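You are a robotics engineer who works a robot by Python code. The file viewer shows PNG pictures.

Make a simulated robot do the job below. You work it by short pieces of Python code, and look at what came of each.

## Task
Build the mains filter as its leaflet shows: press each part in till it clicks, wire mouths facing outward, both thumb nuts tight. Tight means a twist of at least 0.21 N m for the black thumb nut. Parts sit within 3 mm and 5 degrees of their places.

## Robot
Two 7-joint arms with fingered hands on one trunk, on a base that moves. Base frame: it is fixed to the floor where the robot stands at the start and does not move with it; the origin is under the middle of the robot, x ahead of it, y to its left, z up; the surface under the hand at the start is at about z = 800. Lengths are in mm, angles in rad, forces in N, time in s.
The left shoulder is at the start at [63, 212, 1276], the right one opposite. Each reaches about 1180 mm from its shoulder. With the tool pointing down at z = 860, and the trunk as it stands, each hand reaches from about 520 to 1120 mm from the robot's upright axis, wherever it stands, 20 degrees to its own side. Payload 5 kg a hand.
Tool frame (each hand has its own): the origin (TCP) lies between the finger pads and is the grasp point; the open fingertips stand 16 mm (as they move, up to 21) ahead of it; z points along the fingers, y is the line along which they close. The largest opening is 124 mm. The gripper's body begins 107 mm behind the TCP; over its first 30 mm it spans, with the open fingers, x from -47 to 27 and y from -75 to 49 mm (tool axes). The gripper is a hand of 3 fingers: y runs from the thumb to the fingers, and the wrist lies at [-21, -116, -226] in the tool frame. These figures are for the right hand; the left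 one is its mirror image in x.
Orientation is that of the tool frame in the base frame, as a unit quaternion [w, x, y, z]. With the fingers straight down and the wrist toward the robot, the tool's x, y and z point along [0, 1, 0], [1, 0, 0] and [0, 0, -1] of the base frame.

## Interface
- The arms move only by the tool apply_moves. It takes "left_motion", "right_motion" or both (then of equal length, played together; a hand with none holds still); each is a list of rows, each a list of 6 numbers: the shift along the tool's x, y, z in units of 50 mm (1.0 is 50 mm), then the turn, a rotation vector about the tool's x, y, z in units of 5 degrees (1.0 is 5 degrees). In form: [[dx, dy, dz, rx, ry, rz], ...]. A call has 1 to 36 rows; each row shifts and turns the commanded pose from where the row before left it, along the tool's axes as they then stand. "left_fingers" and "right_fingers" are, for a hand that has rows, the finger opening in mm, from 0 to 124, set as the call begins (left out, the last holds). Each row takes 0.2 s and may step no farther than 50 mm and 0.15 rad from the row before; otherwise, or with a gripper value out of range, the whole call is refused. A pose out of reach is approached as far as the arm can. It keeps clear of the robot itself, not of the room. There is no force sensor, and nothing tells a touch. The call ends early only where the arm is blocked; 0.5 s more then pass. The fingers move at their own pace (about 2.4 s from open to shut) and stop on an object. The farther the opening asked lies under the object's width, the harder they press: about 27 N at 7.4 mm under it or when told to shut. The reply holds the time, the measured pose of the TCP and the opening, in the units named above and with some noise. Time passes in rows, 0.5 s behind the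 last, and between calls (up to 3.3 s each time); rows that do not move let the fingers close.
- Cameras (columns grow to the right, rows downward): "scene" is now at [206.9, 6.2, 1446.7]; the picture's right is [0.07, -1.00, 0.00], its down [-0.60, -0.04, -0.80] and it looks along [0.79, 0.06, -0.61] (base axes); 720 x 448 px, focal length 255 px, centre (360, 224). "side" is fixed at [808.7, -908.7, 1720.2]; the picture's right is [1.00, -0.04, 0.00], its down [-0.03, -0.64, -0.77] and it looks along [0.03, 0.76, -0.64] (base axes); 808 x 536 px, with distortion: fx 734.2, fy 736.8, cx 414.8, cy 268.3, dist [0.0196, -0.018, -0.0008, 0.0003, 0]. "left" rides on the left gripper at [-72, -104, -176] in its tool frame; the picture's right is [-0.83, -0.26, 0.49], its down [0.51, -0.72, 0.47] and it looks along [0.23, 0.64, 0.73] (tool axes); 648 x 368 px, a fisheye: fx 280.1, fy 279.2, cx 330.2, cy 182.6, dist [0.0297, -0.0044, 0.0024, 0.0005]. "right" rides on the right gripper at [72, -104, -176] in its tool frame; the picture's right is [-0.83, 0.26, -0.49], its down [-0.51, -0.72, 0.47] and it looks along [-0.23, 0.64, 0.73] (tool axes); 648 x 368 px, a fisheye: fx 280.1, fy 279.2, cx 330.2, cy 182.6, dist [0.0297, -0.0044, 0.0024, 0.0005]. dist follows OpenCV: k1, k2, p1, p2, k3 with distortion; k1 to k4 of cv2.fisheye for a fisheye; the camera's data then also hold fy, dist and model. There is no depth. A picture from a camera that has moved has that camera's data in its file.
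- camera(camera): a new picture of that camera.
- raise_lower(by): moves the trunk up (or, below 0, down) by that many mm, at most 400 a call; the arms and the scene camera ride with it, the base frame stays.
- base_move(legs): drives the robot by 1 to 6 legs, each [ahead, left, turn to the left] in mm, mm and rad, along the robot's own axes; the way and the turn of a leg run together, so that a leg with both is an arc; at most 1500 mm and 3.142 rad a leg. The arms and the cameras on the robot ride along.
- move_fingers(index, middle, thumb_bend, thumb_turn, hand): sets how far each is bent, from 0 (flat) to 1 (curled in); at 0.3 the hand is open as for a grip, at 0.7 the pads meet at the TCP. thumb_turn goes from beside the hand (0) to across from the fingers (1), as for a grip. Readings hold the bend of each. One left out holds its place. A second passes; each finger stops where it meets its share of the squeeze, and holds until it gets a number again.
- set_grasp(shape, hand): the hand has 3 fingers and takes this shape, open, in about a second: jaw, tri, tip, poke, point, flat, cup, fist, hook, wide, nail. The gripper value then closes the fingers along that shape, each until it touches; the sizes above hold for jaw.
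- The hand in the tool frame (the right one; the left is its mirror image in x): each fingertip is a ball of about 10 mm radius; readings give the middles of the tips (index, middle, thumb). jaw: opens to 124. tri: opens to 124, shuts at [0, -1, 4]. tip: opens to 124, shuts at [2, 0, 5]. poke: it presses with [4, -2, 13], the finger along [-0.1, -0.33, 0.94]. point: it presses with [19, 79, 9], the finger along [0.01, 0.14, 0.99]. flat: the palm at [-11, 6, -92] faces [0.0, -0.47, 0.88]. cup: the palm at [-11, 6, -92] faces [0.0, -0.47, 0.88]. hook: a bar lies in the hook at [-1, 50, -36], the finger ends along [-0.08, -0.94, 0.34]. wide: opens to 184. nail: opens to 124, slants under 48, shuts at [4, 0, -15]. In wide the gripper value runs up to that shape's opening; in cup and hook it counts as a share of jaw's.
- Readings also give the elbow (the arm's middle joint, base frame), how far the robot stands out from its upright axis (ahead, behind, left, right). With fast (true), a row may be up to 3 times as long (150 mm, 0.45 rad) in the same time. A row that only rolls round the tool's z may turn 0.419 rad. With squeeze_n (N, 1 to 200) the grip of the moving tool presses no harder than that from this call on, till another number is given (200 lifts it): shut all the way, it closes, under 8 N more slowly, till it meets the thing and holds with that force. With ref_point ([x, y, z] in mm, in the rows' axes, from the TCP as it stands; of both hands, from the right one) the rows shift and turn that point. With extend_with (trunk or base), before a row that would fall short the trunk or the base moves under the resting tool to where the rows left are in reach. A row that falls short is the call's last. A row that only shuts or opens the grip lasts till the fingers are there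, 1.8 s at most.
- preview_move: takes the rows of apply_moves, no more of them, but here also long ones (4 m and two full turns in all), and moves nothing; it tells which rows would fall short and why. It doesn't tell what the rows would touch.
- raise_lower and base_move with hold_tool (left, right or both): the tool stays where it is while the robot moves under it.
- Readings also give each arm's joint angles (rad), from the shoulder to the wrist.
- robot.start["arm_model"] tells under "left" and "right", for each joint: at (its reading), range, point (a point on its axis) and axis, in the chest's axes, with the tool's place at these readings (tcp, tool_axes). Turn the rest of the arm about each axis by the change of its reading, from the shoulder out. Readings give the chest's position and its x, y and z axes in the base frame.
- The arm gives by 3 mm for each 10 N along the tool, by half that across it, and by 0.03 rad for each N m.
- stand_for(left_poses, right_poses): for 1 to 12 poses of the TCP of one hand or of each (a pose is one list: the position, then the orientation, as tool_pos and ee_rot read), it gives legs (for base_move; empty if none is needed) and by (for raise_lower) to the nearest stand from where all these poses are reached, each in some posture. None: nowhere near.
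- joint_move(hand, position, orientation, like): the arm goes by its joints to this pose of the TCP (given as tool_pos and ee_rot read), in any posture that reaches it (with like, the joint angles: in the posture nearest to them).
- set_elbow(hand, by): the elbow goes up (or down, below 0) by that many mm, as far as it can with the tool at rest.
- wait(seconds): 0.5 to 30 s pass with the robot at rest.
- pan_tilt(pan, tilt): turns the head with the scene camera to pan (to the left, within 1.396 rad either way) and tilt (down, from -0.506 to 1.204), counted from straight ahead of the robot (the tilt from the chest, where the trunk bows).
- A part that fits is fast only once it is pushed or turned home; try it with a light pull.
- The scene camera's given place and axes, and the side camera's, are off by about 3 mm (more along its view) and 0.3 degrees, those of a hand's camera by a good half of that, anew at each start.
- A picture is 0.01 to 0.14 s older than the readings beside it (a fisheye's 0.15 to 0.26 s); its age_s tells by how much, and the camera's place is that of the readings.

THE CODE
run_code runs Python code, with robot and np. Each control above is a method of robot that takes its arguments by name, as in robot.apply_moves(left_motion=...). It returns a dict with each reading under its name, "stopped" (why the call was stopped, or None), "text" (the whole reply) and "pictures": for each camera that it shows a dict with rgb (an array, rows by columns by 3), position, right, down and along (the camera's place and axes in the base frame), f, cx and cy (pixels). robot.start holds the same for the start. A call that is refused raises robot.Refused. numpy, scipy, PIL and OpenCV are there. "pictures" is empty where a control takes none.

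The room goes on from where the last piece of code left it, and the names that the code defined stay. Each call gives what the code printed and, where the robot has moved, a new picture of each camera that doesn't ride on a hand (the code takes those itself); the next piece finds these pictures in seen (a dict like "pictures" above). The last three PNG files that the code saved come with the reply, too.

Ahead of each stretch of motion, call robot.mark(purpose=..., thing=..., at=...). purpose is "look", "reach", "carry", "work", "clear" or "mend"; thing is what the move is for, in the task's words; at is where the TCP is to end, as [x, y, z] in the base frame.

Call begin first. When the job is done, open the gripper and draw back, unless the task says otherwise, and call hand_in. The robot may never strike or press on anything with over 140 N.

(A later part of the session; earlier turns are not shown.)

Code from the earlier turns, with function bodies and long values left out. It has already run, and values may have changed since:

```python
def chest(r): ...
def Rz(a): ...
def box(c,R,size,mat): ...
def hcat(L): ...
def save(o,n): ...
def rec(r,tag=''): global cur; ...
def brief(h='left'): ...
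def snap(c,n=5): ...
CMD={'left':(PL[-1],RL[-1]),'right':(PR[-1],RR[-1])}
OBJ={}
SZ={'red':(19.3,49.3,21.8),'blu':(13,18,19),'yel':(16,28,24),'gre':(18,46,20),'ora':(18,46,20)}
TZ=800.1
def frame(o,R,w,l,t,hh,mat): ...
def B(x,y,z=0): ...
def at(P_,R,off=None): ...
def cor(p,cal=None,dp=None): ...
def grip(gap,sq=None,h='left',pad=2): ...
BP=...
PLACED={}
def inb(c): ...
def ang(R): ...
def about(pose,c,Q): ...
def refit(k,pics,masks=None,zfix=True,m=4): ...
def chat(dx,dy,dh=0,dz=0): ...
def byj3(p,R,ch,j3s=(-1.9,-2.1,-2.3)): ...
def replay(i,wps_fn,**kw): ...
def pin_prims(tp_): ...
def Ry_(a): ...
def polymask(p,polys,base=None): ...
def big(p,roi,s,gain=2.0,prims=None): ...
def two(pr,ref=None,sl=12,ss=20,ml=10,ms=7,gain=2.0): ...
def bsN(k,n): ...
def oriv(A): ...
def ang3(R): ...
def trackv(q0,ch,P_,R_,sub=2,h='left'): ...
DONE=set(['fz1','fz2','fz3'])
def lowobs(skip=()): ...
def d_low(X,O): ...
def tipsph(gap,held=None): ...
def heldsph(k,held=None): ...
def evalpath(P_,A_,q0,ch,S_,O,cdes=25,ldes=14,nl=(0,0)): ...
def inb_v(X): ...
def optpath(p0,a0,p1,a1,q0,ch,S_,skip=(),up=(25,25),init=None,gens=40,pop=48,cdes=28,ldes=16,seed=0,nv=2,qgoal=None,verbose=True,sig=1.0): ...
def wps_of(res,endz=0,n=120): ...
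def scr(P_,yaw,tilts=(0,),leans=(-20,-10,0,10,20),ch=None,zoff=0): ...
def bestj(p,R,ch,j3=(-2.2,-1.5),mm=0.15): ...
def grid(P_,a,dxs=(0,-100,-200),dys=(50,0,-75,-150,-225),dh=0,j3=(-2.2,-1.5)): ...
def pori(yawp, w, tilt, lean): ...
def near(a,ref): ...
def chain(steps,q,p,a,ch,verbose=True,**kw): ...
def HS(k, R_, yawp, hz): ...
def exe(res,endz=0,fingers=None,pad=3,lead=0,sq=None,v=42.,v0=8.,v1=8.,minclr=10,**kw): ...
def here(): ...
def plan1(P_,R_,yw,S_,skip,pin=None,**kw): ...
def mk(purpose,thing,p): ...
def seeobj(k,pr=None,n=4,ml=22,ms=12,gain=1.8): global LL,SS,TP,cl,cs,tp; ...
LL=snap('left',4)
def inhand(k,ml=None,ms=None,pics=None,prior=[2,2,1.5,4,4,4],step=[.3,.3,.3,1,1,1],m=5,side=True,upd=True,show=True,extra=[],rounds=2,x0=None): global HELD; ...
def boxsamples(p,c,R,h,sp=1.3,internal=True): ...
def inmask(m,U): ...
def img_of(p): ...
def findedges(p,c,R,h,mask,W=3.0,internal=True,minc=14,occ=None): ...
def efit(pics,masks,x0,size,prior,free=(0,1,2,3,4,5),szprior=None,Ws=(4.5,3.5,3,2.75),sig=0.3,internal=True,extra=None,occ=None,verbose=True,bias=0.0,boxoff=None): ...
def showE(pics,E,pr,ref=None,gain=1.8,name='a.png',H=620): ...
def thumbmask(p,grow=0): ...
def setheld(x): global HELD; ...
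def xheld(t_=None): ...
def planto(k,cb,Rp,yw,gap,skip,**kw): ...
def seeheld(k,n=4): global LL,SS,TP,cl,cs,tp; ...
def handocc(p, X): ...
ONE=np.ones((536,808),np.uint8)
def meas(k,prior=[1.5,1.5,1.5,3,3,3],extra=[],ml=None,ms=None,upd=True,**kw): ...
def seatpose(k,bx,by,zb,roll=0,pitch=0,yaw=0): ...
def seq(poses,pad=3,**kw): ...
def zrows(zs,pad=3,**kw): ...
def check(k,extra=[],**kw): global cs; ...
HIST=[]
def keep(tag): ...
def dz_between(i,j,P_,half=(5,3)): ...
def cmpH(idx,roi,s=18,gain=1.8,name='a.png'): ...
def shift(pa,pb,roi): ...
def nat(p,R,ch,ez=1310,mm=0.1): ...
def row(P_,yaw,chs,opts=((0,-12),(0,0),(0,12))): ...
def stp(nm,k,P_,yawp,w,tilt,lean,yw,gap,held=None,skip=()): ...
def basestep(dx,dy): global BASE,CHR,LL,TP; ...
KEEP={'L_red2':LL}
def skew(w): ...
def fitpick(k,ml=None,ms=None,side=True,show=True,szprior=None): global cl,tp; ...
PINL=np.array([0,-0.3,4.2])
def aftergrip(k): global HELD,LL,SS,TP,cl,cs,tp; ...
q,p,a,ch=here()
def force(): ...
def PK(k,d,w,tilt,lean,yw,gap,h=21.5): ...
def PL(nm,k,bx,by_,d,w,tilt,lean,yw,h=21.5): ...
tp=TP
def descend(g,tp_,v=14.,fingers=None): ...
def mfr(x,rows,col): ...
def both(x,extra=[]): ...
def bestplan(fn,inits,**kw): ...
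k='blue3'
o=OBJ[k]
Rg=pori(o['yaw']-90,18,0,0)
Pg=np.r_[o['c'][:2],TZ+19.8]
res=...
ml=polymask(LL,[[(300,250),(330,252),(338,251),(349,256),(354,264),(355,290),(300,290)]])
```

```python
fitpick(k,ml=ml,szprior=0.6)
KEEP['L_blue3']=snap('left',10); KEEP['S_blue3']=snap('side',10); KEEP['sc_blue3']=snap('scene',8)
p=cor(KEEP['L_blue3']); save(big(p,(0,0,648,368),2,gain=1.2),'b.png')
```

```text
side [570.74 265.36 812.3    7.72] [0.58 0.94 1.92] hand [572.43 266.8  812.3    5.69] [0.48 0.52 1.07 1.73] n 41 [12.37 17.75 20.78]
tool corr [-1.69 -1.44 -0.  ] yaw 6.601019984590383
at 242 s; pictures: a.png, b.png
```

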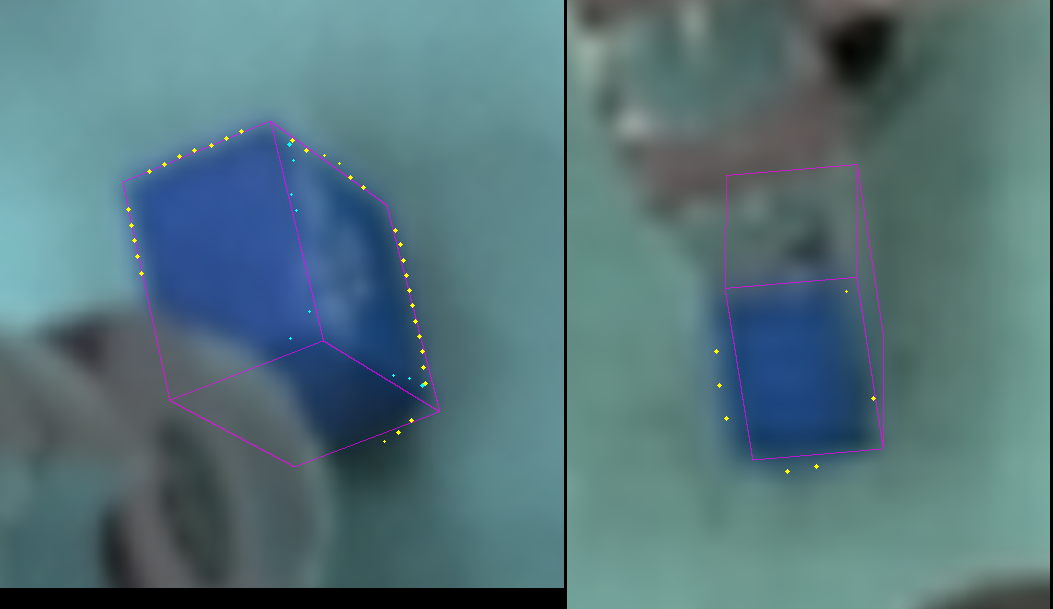

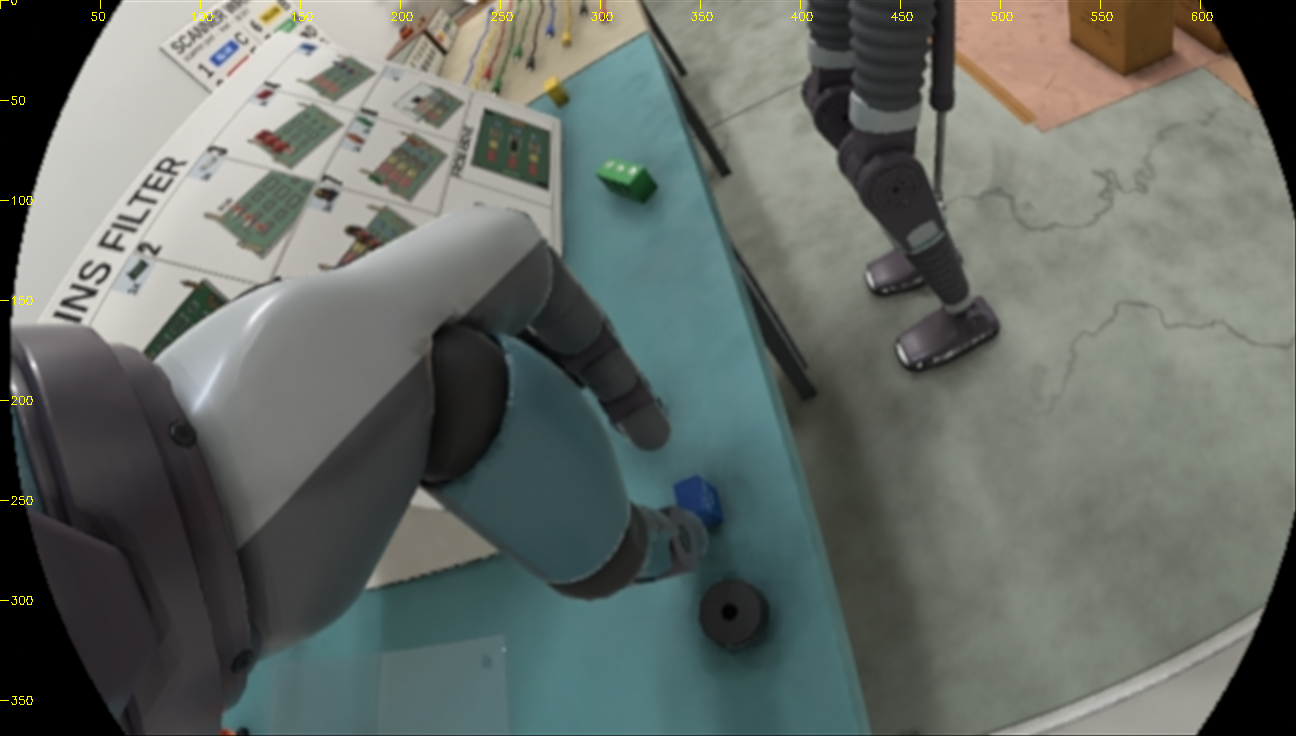

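```python
o=OBJ[k]; g=at(np.r_[o['c'][:2],TZ+19.6],pori(o['yaw']-90,18,0,0),PINL)
mk('reach','blue capacitor',g[0])
descend(g,tp); grip(0,sq=13,pad=1); brief()
aftergrip(k); x=meas(k)
p=cor(KEEP['L_blue3']); save(hcat([big(p,(294,72,334,106),16,gain=1.5),big(p,(344,284,390,330),12,gain=2.2)]),'b.png')
```

```text
t 244.9 stop None | left [572.6, 265.6, 824.3] gap 17.3 q [ 1.61  1.78 -2.21  1.74  2.31 -0.89 -1.97] E [249.7, 348.7, 1357.6] clr 31 bulge/Lwall chest [309.8, -339.1, 1369.8]
tool [569.41 265.63 824.68] [-79.18   0.18  -0.01] vs goal [-1.38  0.57 -1.02] tips [[-1.7, 18.6, 5.4], [-0.1, -14.8, 2.3]] 17.3
efit [569.21 264.37 812.04   5.44   0.78  -0.12  12.4   17.9   20.8 ] 
   d [-1.53 -0.99 -0.26 -1.16  0.78 -0.12  0.    0.    0.  ] sd [0.6  0.75 1.18 2.53 2.47 1.06] n [29, 0] mad [0.09]
held [-0.44  1.24 12.64] board [-441.17  149.52   -3.47] [ 0.23  0.78 -0.12]
at 245 s; pictures: scene, side, a.png, b.png
```

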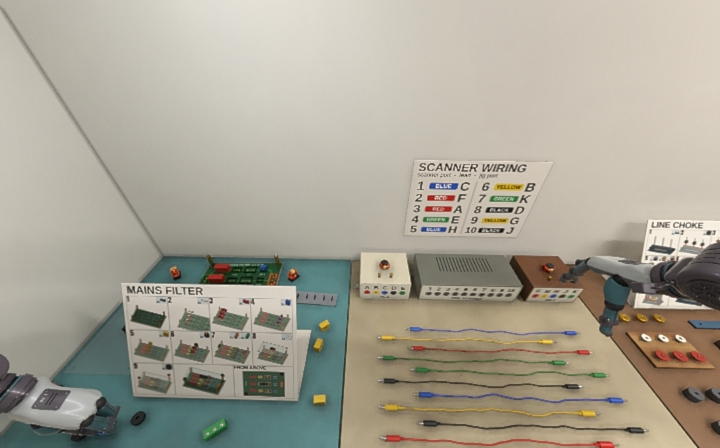

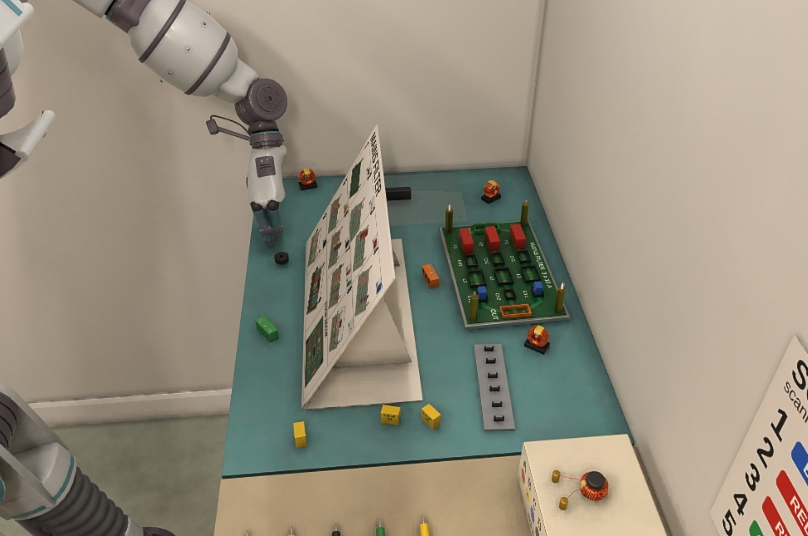

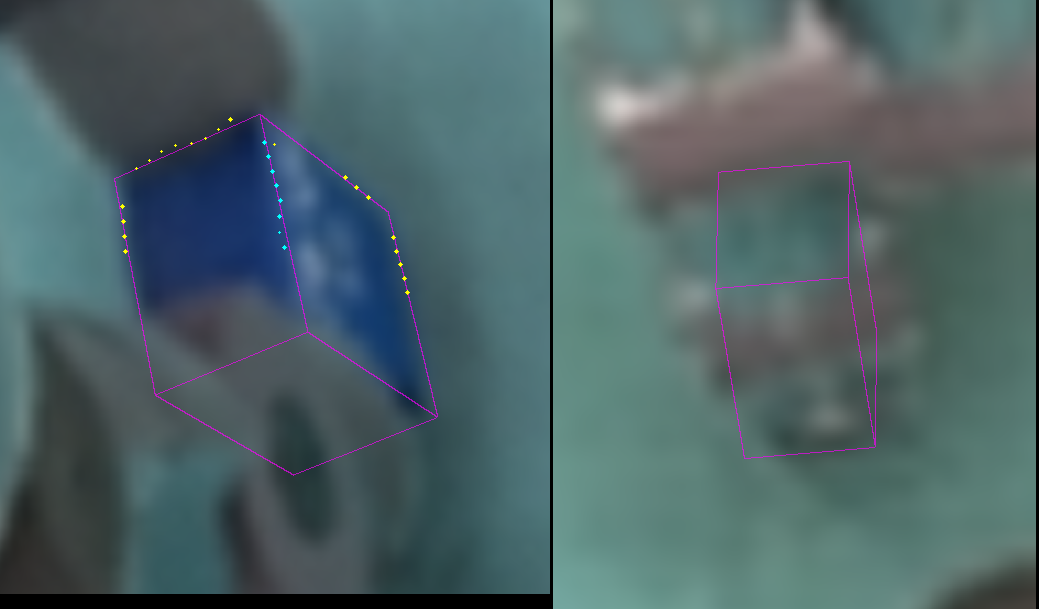

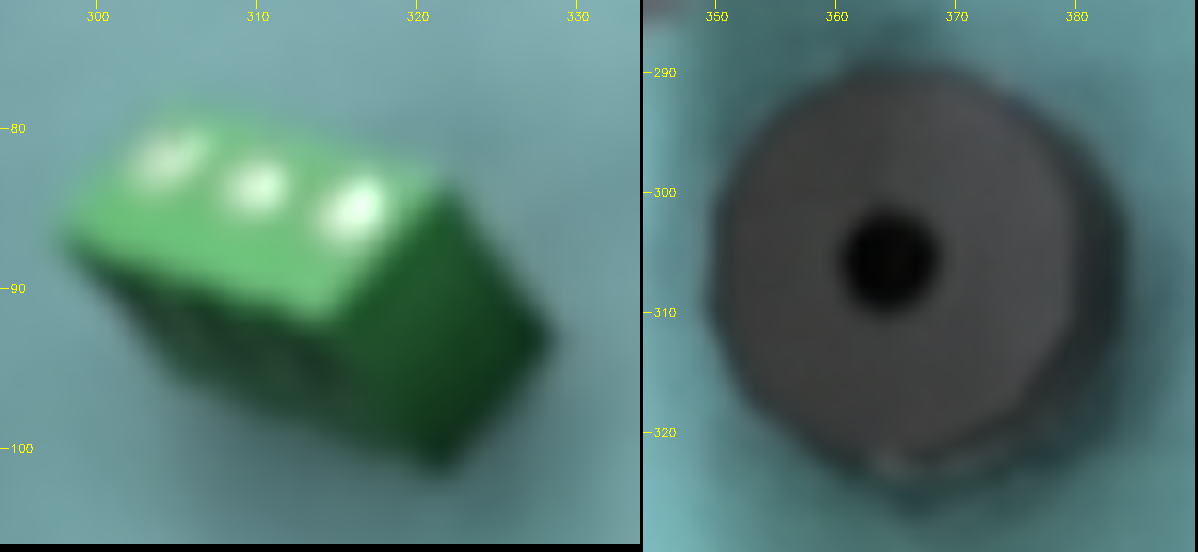

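```python
cb=B(0,-79,10.4); Rp=Rz(BP['yaw'])
res=bestplan(lambda **kw:planto(k,cb,Rp,-82,17,(k,),up=(22,26),gens=70,**kw),[None,[60,60,0,0,140,0,0,0,0,0,140,0,0,0]])
print(res['qs'][::5])
```

```text
hand [1029.51   78.25  838.53] [-79.41  -0.59   0.18]
cost 843 len 778 zmax 1117 | clr min 25 end 25 low 21 | margin 0.36 J6max -0.90 | qend [ 1.42  0.9  -1.73  1.06  2.34 -1.01 -1.6 ]
hand [1029.51   78.25  838.53] [-79.41  -0.59   0.18]
cost 842 len 778 zmax 1117 | clr min 26 end 26 low 21 | margin 0.36 J6max -0.90 | qend [ 1.43  0.9  -1.74  1.06  2.35 -1.   -1.6 ]
[[ 572.  265.  825.  -79.   -0.   -0.]
 [ 590.  257.  875.  -79.   -0.   -0.]
 [ 650.  232.  949.  -79.   -0.   -0.]
 [ 717.  206. 1033.  -79.   -1.    0.]
 [ 762.  190. 1097.  -79.   -1.    0.]
 [ 803.  177. 1117.  -79.   -1.    0.]
 [ 866.  152. 1073.  -79.   -1.    0.]
 [ 952.  114.  974.  -79.   -1.    0.]
 [1019.   83.  884.  -79.   -1.    0.]]
c [31. 32. 32. 34. 37. 40. 43. 47. 50. 46. 42. 38. 35. 33. 32. 30. 28. 26. 27. 27. 27. 26. 27. 33. 48. 66. 88. 95. 82. 77. 71. 62. 52. 46. 43. 26.]
low [ -7.  15.  21.  30.  43.  58.  74.  94. 117. 138. 160. 181. 201. 220. 237. 252. 261. 264. 265. 263. 259. 252. 241. 227. 210. 191. 163. 132. 102.  78.  62.
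  45.  35.  22.  15. -11.]
[[ 1.62  1.79 -2.2   1.74  2.31 -0.9  -1.97]
 [ 1.62  1.83 -2.05  1.82  2.22 -1.   -1.8 ]
 [ 1.68  1.77 -1.85  1.87  2.18 -1.14 -1.54]
 [ 1.76  1.67 -1.71  1.84  2.18 -1.26 -1.36]
 [ 1.79  1.57 -1.67  1.78  2.19 -1.29 -1.29]
 [ 1.72  1.37 -1.73  1.62  2.2  -1.16 -1.33]
 [ 1.55  1.07 -1.76  1.3   2.29 -1.03 -1.48]
 [ 1.43  0.9  -1.74  1.06  2.35 -1.   -1.6 ]]
at 245 s; pictures: none, as the robot has not moved
```

```python
mk('carry','blue capacitor',res['p1'])
exe(res,endz=13); YAW=-79.4
x=check(k); both(x,extra=frame(B(0,-79,0),Rz(BP['yaw']),12.4,17.9,3,5.8,'f') if False else [])
```

```text
rows 21 minclr 31 bulge/Lwall margin 0.40 dq 0.10 pred [ 1.44  0.92 -1.74  1.08  2.34 -1.01 -1.59]
t 249.8 stop None | left [1029.3, 77.2, 850.6] gap 17.6 q [ 1.42  0.91 -1.73  1.07  2.33 -1.01 -1.59] E [630.3, 228.8, 1264.0] clr 33 bulge/leaflet chest [307.8, -339.4, 1373.0]
dp [ 0.58 -0.95 -0.1   0.    0.01  0.04] n 16 rms 0.22 max 0.69
tool [1028.99   77.44  851.35] [-79.65  -0.39   0.05] err [-0.52 -0.81 -0.18] [-0.24  0.19 -0.13] tips [[-1.5, 17.4, 5.9], [-0.1, -14.8, 2.3]] gap 17.6
part in board [ -0.57 -79.72  23.21] ang [-0.23  0.2  -0.11]
efit [1028.92   76.37  838.67    5.03   -0.28    0.46   12.4    17.9    20.8 ] 
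   d [ 0.13  0.31 -0.05  0.06 -0.49  0.57  0.    0.    0.  ] sd [0.42 0.62 0.99 2.39 2.59 1.37] n [33, 6] mad [0.3, 0.57]
board [ -0.41 -79.41  23.16] [-0.17 -0.28  0.46]
at 250 s; pictures: scene, side, a.png
```

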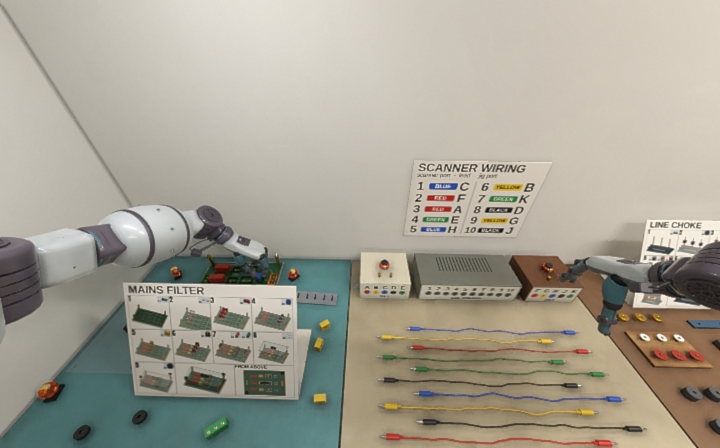

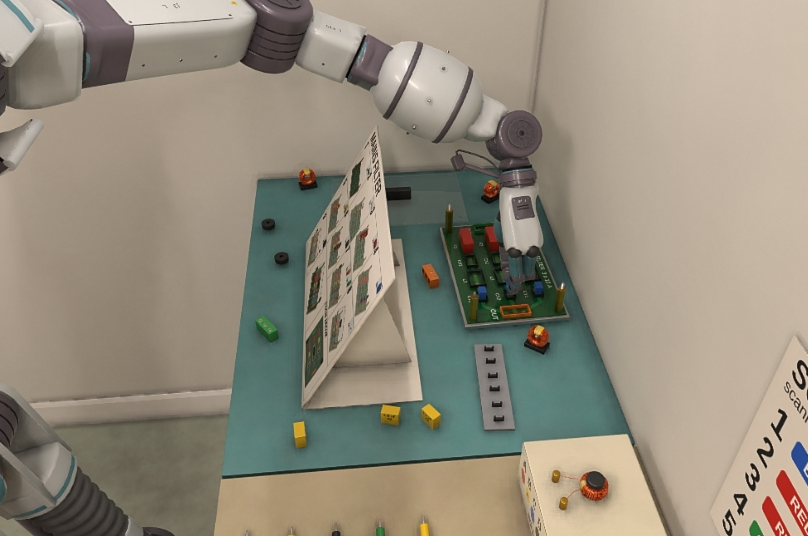

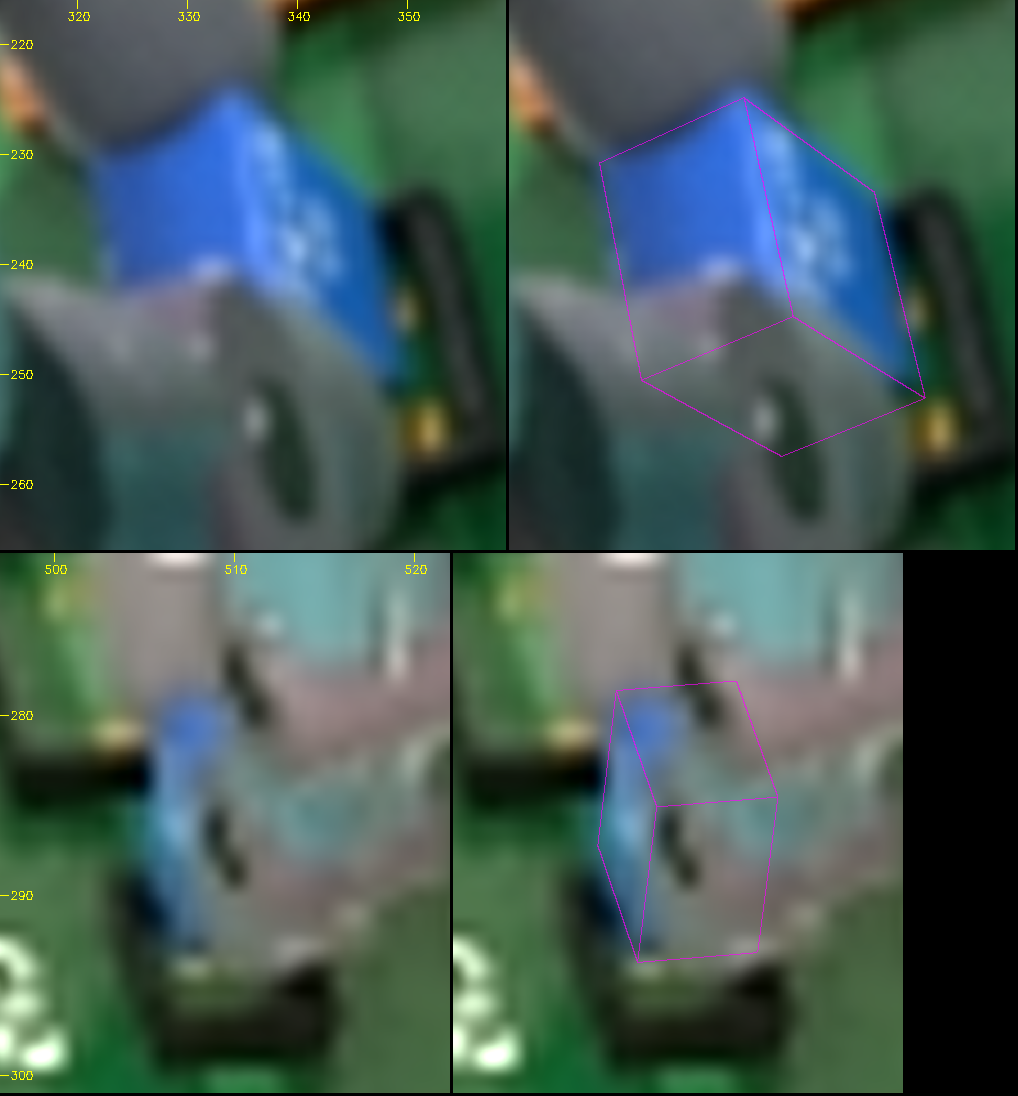

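```python
setheld(x); FREE=(tp[0]-CMD['left'][0])[2]; RPYAW=BP['yaw']
mk('carry','blue capacitor',seatpose(k,0,-79,0)[0])
seq([seatpose(k,0,-79,z) for z in (10,7,4.8,3,1.5)]); brief()
x=check(k); both(x); print('force',force())
```

```text
held [-0.25  0.96 12.69] board [ -0.41 -79.41  23.16] [-0.17 -0.28  0.46]
t 251.5 stop None | left [1029.2, 79.0, 840.6] gap 16.8 q [ 1.42  0.9  -1.75  1.06  2.34 -0.99 -1.61] E [632.9, 227.1, 1262.9] clr 28 bulge/leaflet chest [307.4, -339.5, 1372.8]
dp [ 0.71 -0.28  0.01  0.03  0.01  0.  ] n 16 rms 0.26 max 0.76
tool [1029.48   77.52  842.34] [-79.68  -0.17  -0.49] err [-0.3  -1.11  2.07] [-0.44  0.18 -0.18] tips [[-1.5, 17.4, 5.9], [-0.4, -15.9, 3.2]] gap 16.8
part in board [  0.2  -79.32  14.16] ang [-0.2  -0.01 -0.06]
efit [1029.54   77.2   829.98    5.98   -0.15   -0.39   12.4    17.9    20.8 ] 
   d [ 0.02  0.68  0.33  0.98 -0.13 -0.33  0.    0.    0.  ] sd [0.52 0.64 1.03 2.56 2.85 2.6 ] n [32, 7] mad [0.45, 0.72]
board [  0.28 -78.64  14.48] [ 0.78 -0.15 -0.39]
force 7.516977143128164
at 252 s; pictures: scene, side, a.png
```

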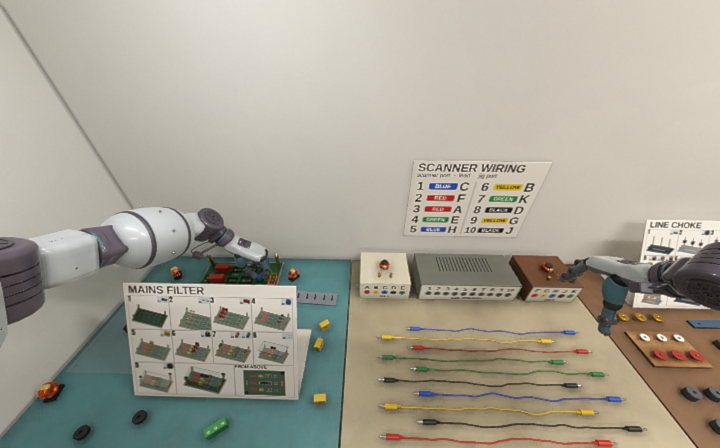

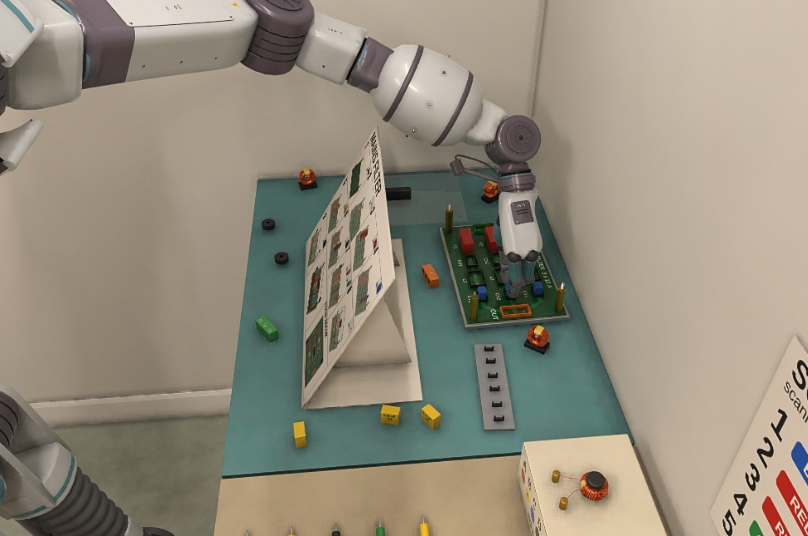

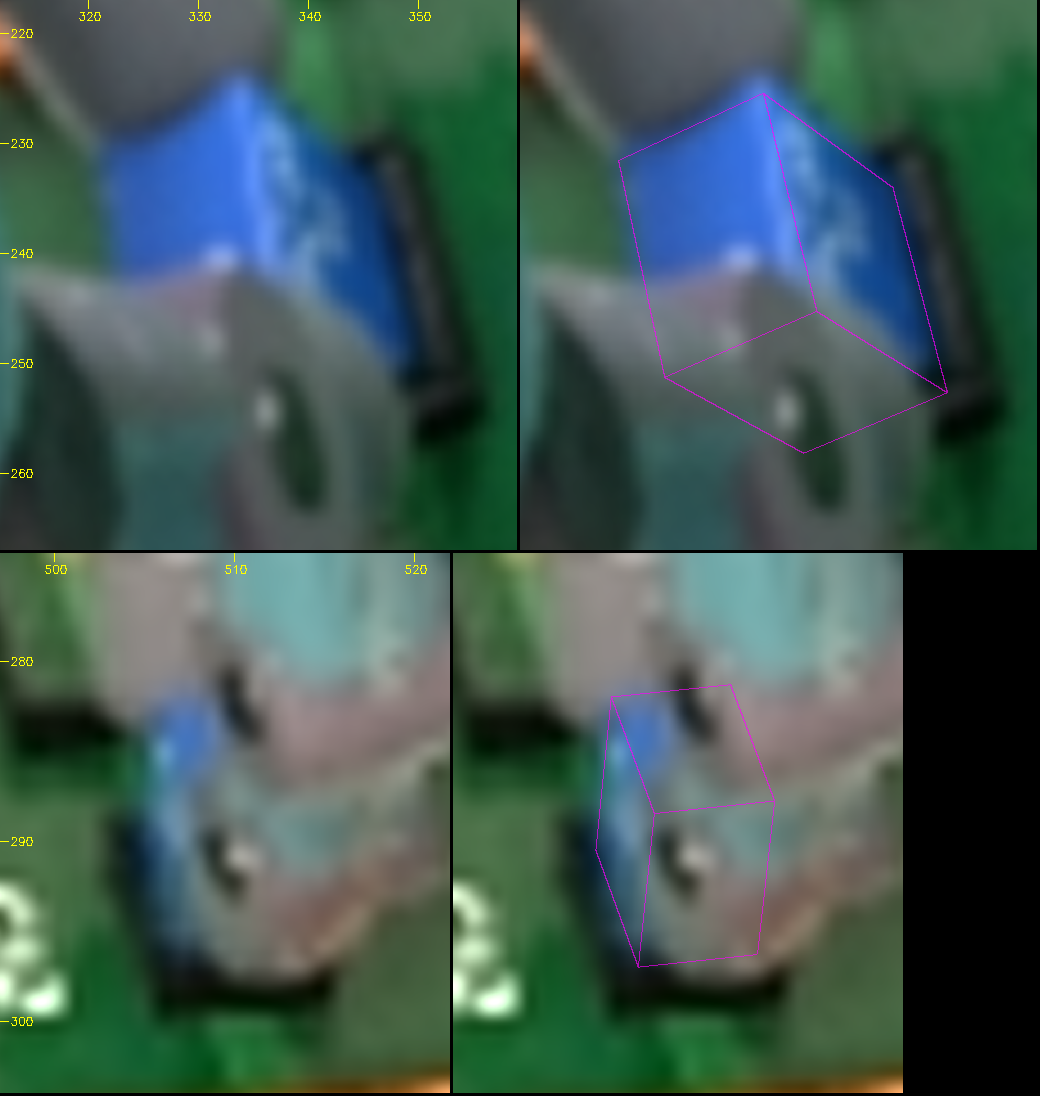

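```python
mk('work','blue capacitor',seatpose(k,0,-79,-1)[0])
zrows([-2,-4.8,-7.8,-10.6,-12.6]); brief()
x=check(k); print('force',force()); i0=keep('blue3 pressed'); both(x)
```

```text
t 253.2 stop None | left [1030.5, 78.2, 834.1] gap 17.0 q [ 1.4   0.89 -1.73  1.04  2.35 -0.99 -1.62] E [633.8, 225.0, 1254.7] clr 23 bulge/leaflet chest [305.9, -339.1, 1373.1]
dp [-0.38 -1.35  0.34  0.03  0.01 -0.01] n 16 rms 0.24 max 0.62
tool [1029.88   77.92  835.43] [-79.56  -0.22  -0.55] err [ 0.09 -0.71  7.76] [-0.32  0.13 -0.24] tips [[-2.0, 17.0, 4.5], [-0.4, -15.9, 3.2]] gap 17.0
part in board [  0.64 -78.96   7.24] ang [-0.09 -0.05 -0.12]
efit [1030.46   76.89  823.45    5.78   -0.12    0.28   12.4    17.9    20.8 ] 
   d [ 0.53 -0.02  0.71  0.67 -0.07  0.4   0.    0.    0.  ] sd [0.45 0.63 1.01 2.56 2.79 2.38] n [33, 6] mad [0.35, 0.8]
board [  1.17 -79.03   7.95] [ 0.58 -0.12  0.28]
force 26.477065877393596
at 253 s; pictures: scene, side, a.png
```

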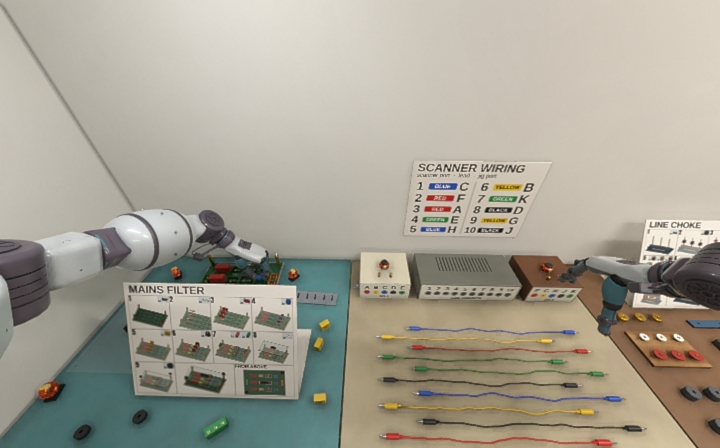

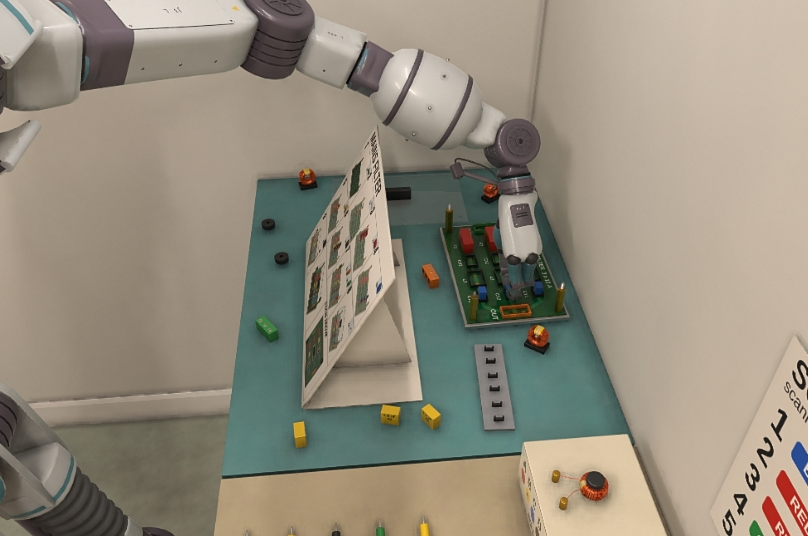

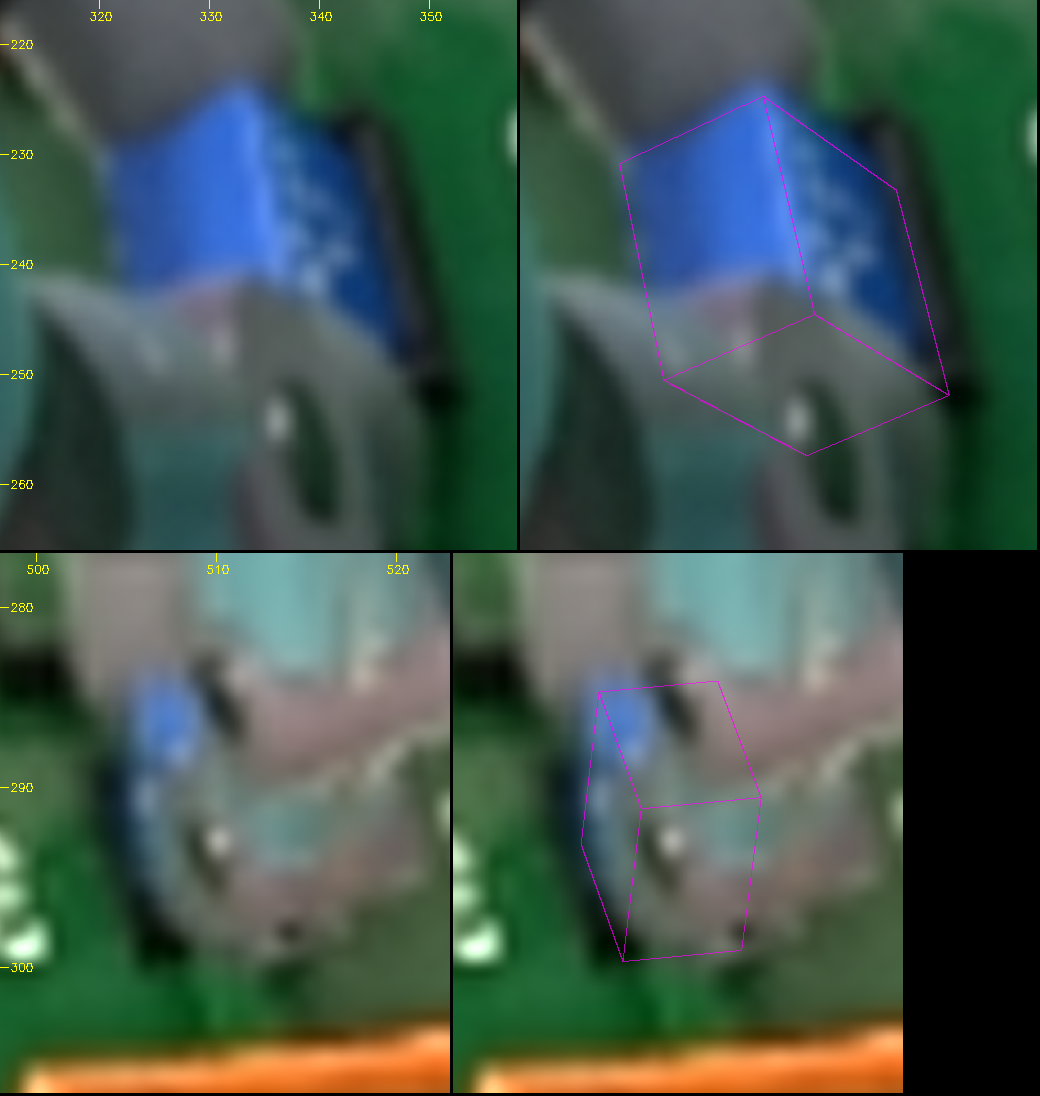

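```python
zrows([-1.2,-1.2,1.5,5,8,9.8,10.6]); brief()
x=check(k); print('force',force()); i1=keep('blue3 pulled')
cs10=cor(HIST[i1][1])
def seatz(bx,by,sz,pics,z0=None,masks=None,**kw):
    x0=np.r_[B(bx,by,sz[2]/2 if z0 is None else z0),BP['yaw'],0,0]
    x,E,sd=efit(pics,masks or [ONE]*len(pics),x0,sz,[0.1,0.1,3,0.3,0.3,0.3],occ=handocc,verbose=False,**kw); return x,E,sd
for bx in (-52,52):
    x_,E,sd=seatz(bx,-79,SZ['blu'],[cs10]); print(bx,inb(x_[:3]),sd[2],len(E[0]))
cmpH([i0,i1],(470,272,550,306),s=9)
```

```text
t 255.3 stop None | left [1030.1, 78.8, 836.1] gap 16.0 q [ 1.41  0.9  -1.73  1.05  2.34 -1.   -1.61] E [635.4, 226.2, 1257.7] clr 24 bulge/leaflet chest [308.4, -339.0, 1372.3]
dp [ 0.62 -0.41 -0.6   0.03  0.02  0.03] n 16 rms 0.26 max 0.78
tool [1029.74   78.09  837.44] [-79.57  -0.17  -0.18] err [-0.04 -0.54 -0.83] [-0.33  0.18  0.12] tips [[-2.3, 16.5, 4.7], [-0.4, -15.9, 3.2]] gap 16.0
part in board [  0.44 -78.78   9.25] ang [-0.1  -0.04  0.25]
efit [1029.94   77.66  824.53    5.79   -0.09   -0.16   12.4    17.9    20.8 ] 
   d [ 0.23  0.58 -0.22  0.68 -0.05 -0.41  0.    0.    0.  ] sd [0.51 0.64 1.02 2.55 2.83 2.56] n [32, 6] mad [0.32, 0.46]
board [  0.72 -78.21   9.03] [ 0.58 -0.09 -0.16]
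force -2.1771378216889543
-52 [-52.   -79.    10.31] 1.0817566777208485 16
52 [ 52.   -79.     9.57] 0.9685781677165015 18
at 255 s; pictures: scene, side, a.png
```

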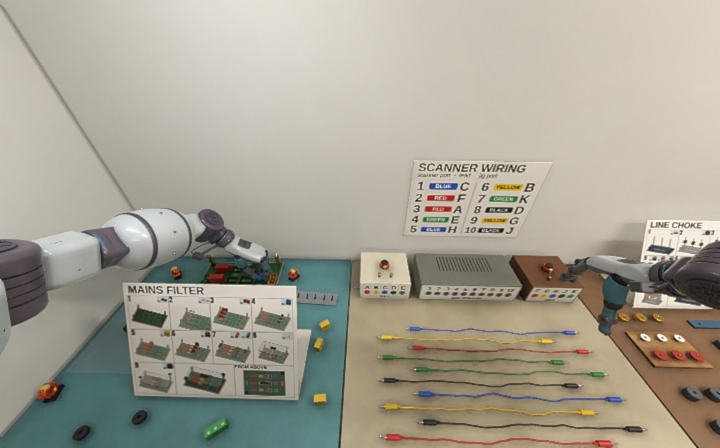

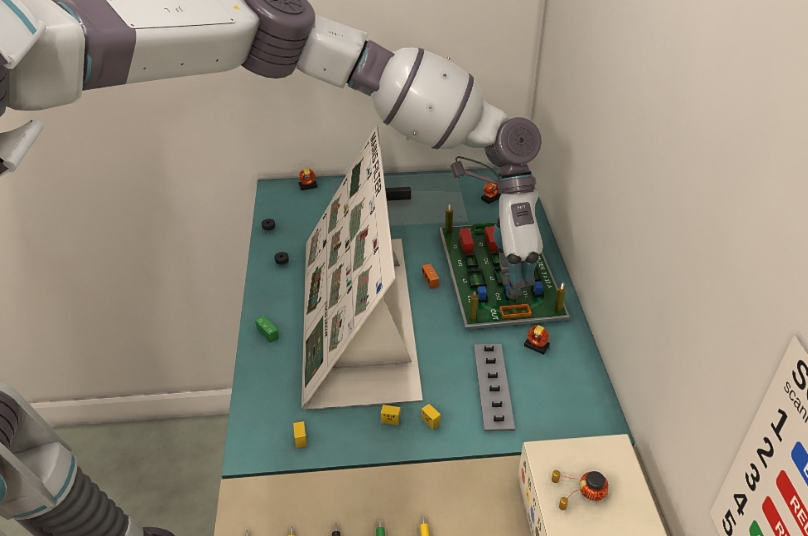

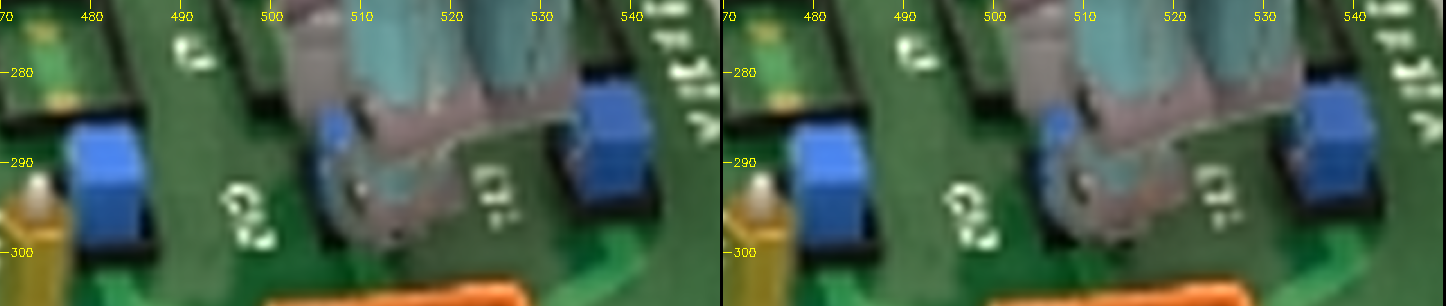

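```python
zrows([0.9]); brief()
x=check(k); print('force',force()); i2=keep('blue3 pulled2')
cmpH([i0,i1,i2],(498,278,524,304))
```

```text
t 256.2 stop None | left [1030.0, 78.8, 836.4] gap 16.0 q [ 1.41  0.9  -1.73  1.05  2.34 -1.   -1.61] E [635.4, 226.2, 1257.7] clr 24 bulge/leaflet chest [308.4, -339.0, 1372.4]
dp [ 0.64 -0.38 -0.56  0.03  0.02  0.02] n 16 rms 0.27 max 0.80
tool [1029.72   78.11  837.81] [-79.58  -0.16  -0.15] err [-0.06 -0.52 -1.36] [-0.34  0.19  0.16] tips [[-2.3, 16.5, 4.7], [-0.4, -15.9, 3.2]] gap 16.0
part in board [  0.41 -78.76   9.62] ang [-0.11 -0.03  0.29]
efit [1029.83   77.56  824.98    5.8    -0.23   -0.44   12.4    17.9    20.8 ] 
   d [ 0.15  0.46 -0.14  0.7  -0.2  -0.73  0.    0.    0.  ] sd [0.54 0.66 1.06 2.6  2.81 2.53] n [32, 6] mad [0.4, 0.5]
board [  0.6  -78.31   9.48] [ 0.59 -0.23 -0.44]
force -3.9413222322654446
at 256 s; pictures: scene, side, a.png
```

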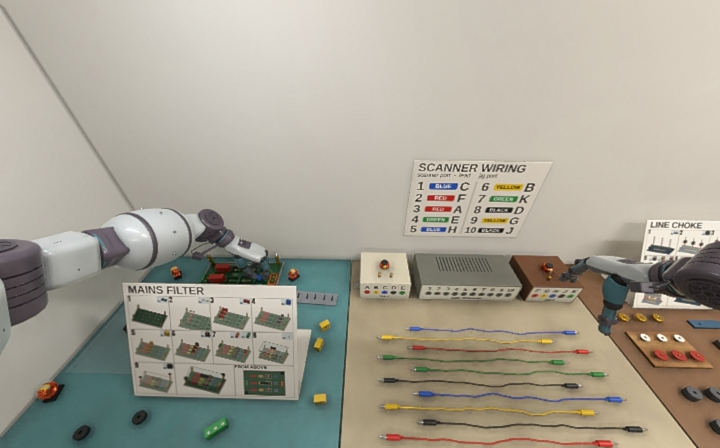

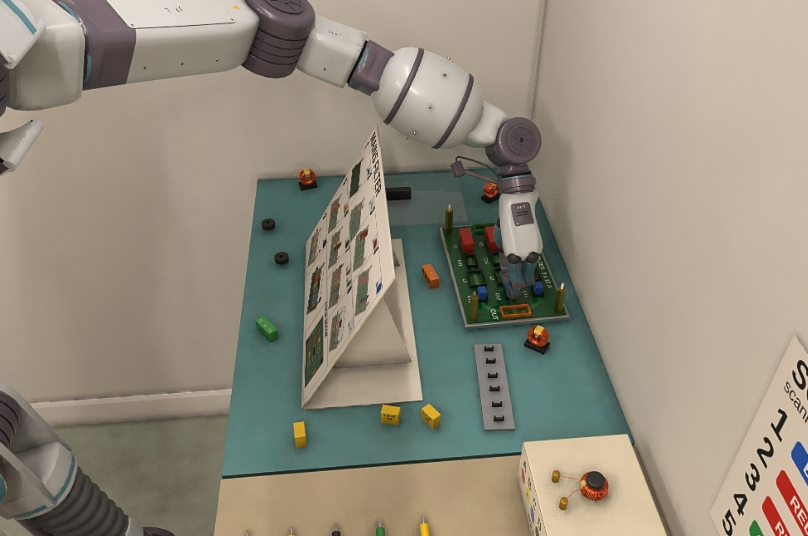

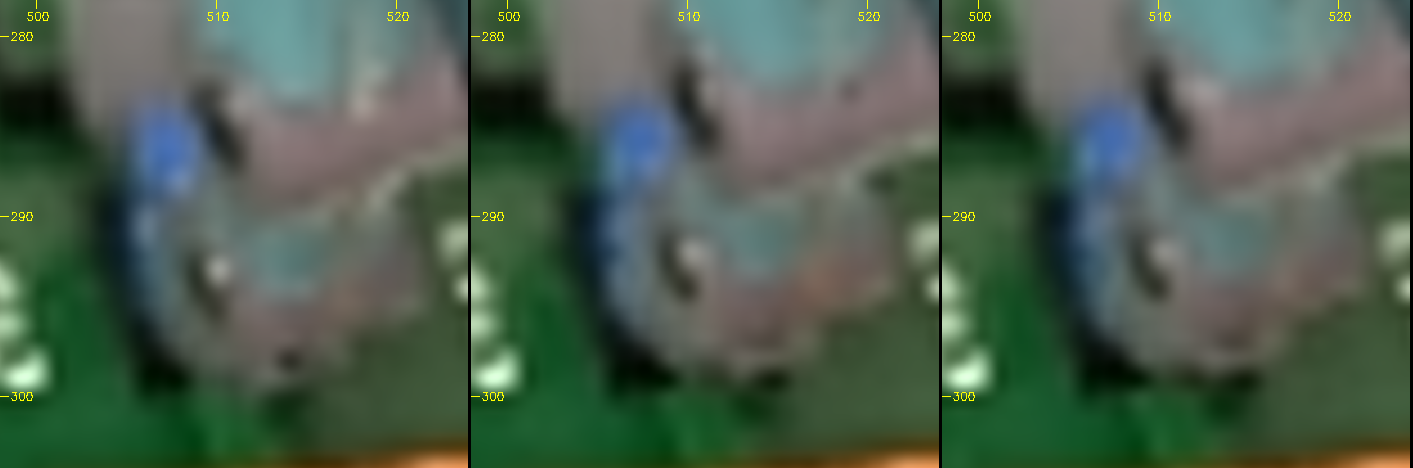

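```python
PLACED['CY2']=[box(B(0,-79,10),Rz(BP['yaw']),SZ['blu'],'blu')]; DONE.add('blue3'); OBJ['blue3']['c']=B(0,-79,10)
print(SZ)
chs=[chest(cur),chat(-60,0),chat(0,85)]
opts=((0,-20),(0,-10),(0,0),(0,10),(0,20))
for k_ in ('yel1','yel2','yel3'):
    o=OBJ[k_]; print(k_,o['c'],o['yaw'])
    for yw in (o['yaw']+3,o['yaw']+3-180): print(row(np.r_[o['c'][:2],TZ+22],yw,chs,opts))
for bx in (-52,0,52):
    print('CX',bx)
    for yw in (8.5,-171.5): print(row(B(bx,23.9,20),yw,chs,opts))
```

```text
{'red': array([19.1, 49.7, 23.6]), 'blu': array([12.4, 17.9, 20.8]), 'yel': (16, 28, 24), 'gre': (18, 46, 20), 'ora': (18, 46, 20)}
yel1 [ 667.8  -218.59  813.9 ] 8.771518016897211
    12:   -   -   -   -   -                              |   -   -   -   -   -                              |   -   -   -   -   -                             
  -168: -33 -32  -3  -8 -17 wrist/leaflet J4 2.0 J7 -2.0 | -31 -33  -2  -1  -7 wrist/leaflet J4 1.9 J7 -2.1 | -35 -31  -8  -9 -20 wrist/leaflet J4 2.0 J7 -1.9
yel2 [ 806.07 -187.44  813.9 ] 77.00688324169629
    80:  -1  -2   -   -   - bulge/leaflet J4 1.9 J7  2.9 |   2   7  11   -   - bulge/leaflet J4 1.7 J7  2.8 |   3   -   -   -  -8                             
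  -100: -39 -26 -24 -26  -3 wrist/leaflet J4 1.9 J7 -1.1 | -38 -28 -21 -26  -6 wrist/leaflet J4 1.8 J7 -1.3 | -38 -23 -28 -26   1 wrist/leaflet J4 2.0 J7 -0.8
yel3 [ 868.28 -193.15  813.9 ] 37.71728950196163
    41:  -2  -3   6   5 -16 bulge/leaflet J4 1.9 J7  2.3 |   4   5  18   5 -16 bulge/leaflet J4 1.8 J7  2.2 |   0  -3  -1   3 -16 bulge/leaflet J4 1.9 J7  2.4
  -139:   3  19  35  51  52 bulge/leaflet J4 1.6 J7 -2.1 |  -2  11  27  39  44 bulge/leaflet J4 1.4 J7 -2.1 |  11  28  44  59  52 bulge/leaflet J4 1.6 J7 -2.0
CX -52
     8: -12  -8 -11 -15 -26 neck/leaflet  J4 1.7 J7  1.2 | -12  -8 -10 -15 -25 neck/leaflet  J4 1.5 J7  1.2 |  -8  -9 -12 -16 -23 wrist/leaflet J4 1.8 J7  1.4
  -172:   -   -   -  15   8                              |   -   -   -   -   -                              |   -   -  18  12   6                             
CX 0
     8:  -0   3   4   2  -5 bulge/leaflet J4 1.5 J7  1.1 |   2   5   6   3  -6 bulge/leaflet J4 1.4 J7  1.1 |   4   5   5   1   3 bulge/leaflet J4 1.6 J7  1.3
  -172:   -   -   -   -   -                              |   -   -   -   -   -                              |   -   -   - -37 -43                             
CX 52
     8:  17  19  16   7  -0 bulge/leaflet J4 1.4 J7  1.1 |  18  17  14   8  -2 bulge/leaflet J4 1.2 J7  1.0 |  21  21  20  12   8 pip/Bwall     J4 1.5 J7  1.2
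  -172:   -   -   -   -   -                              |   -   -   -   -   -                              |   -   -   -   -   -
at 256 s; pictures: none, as the robot has not moved
```

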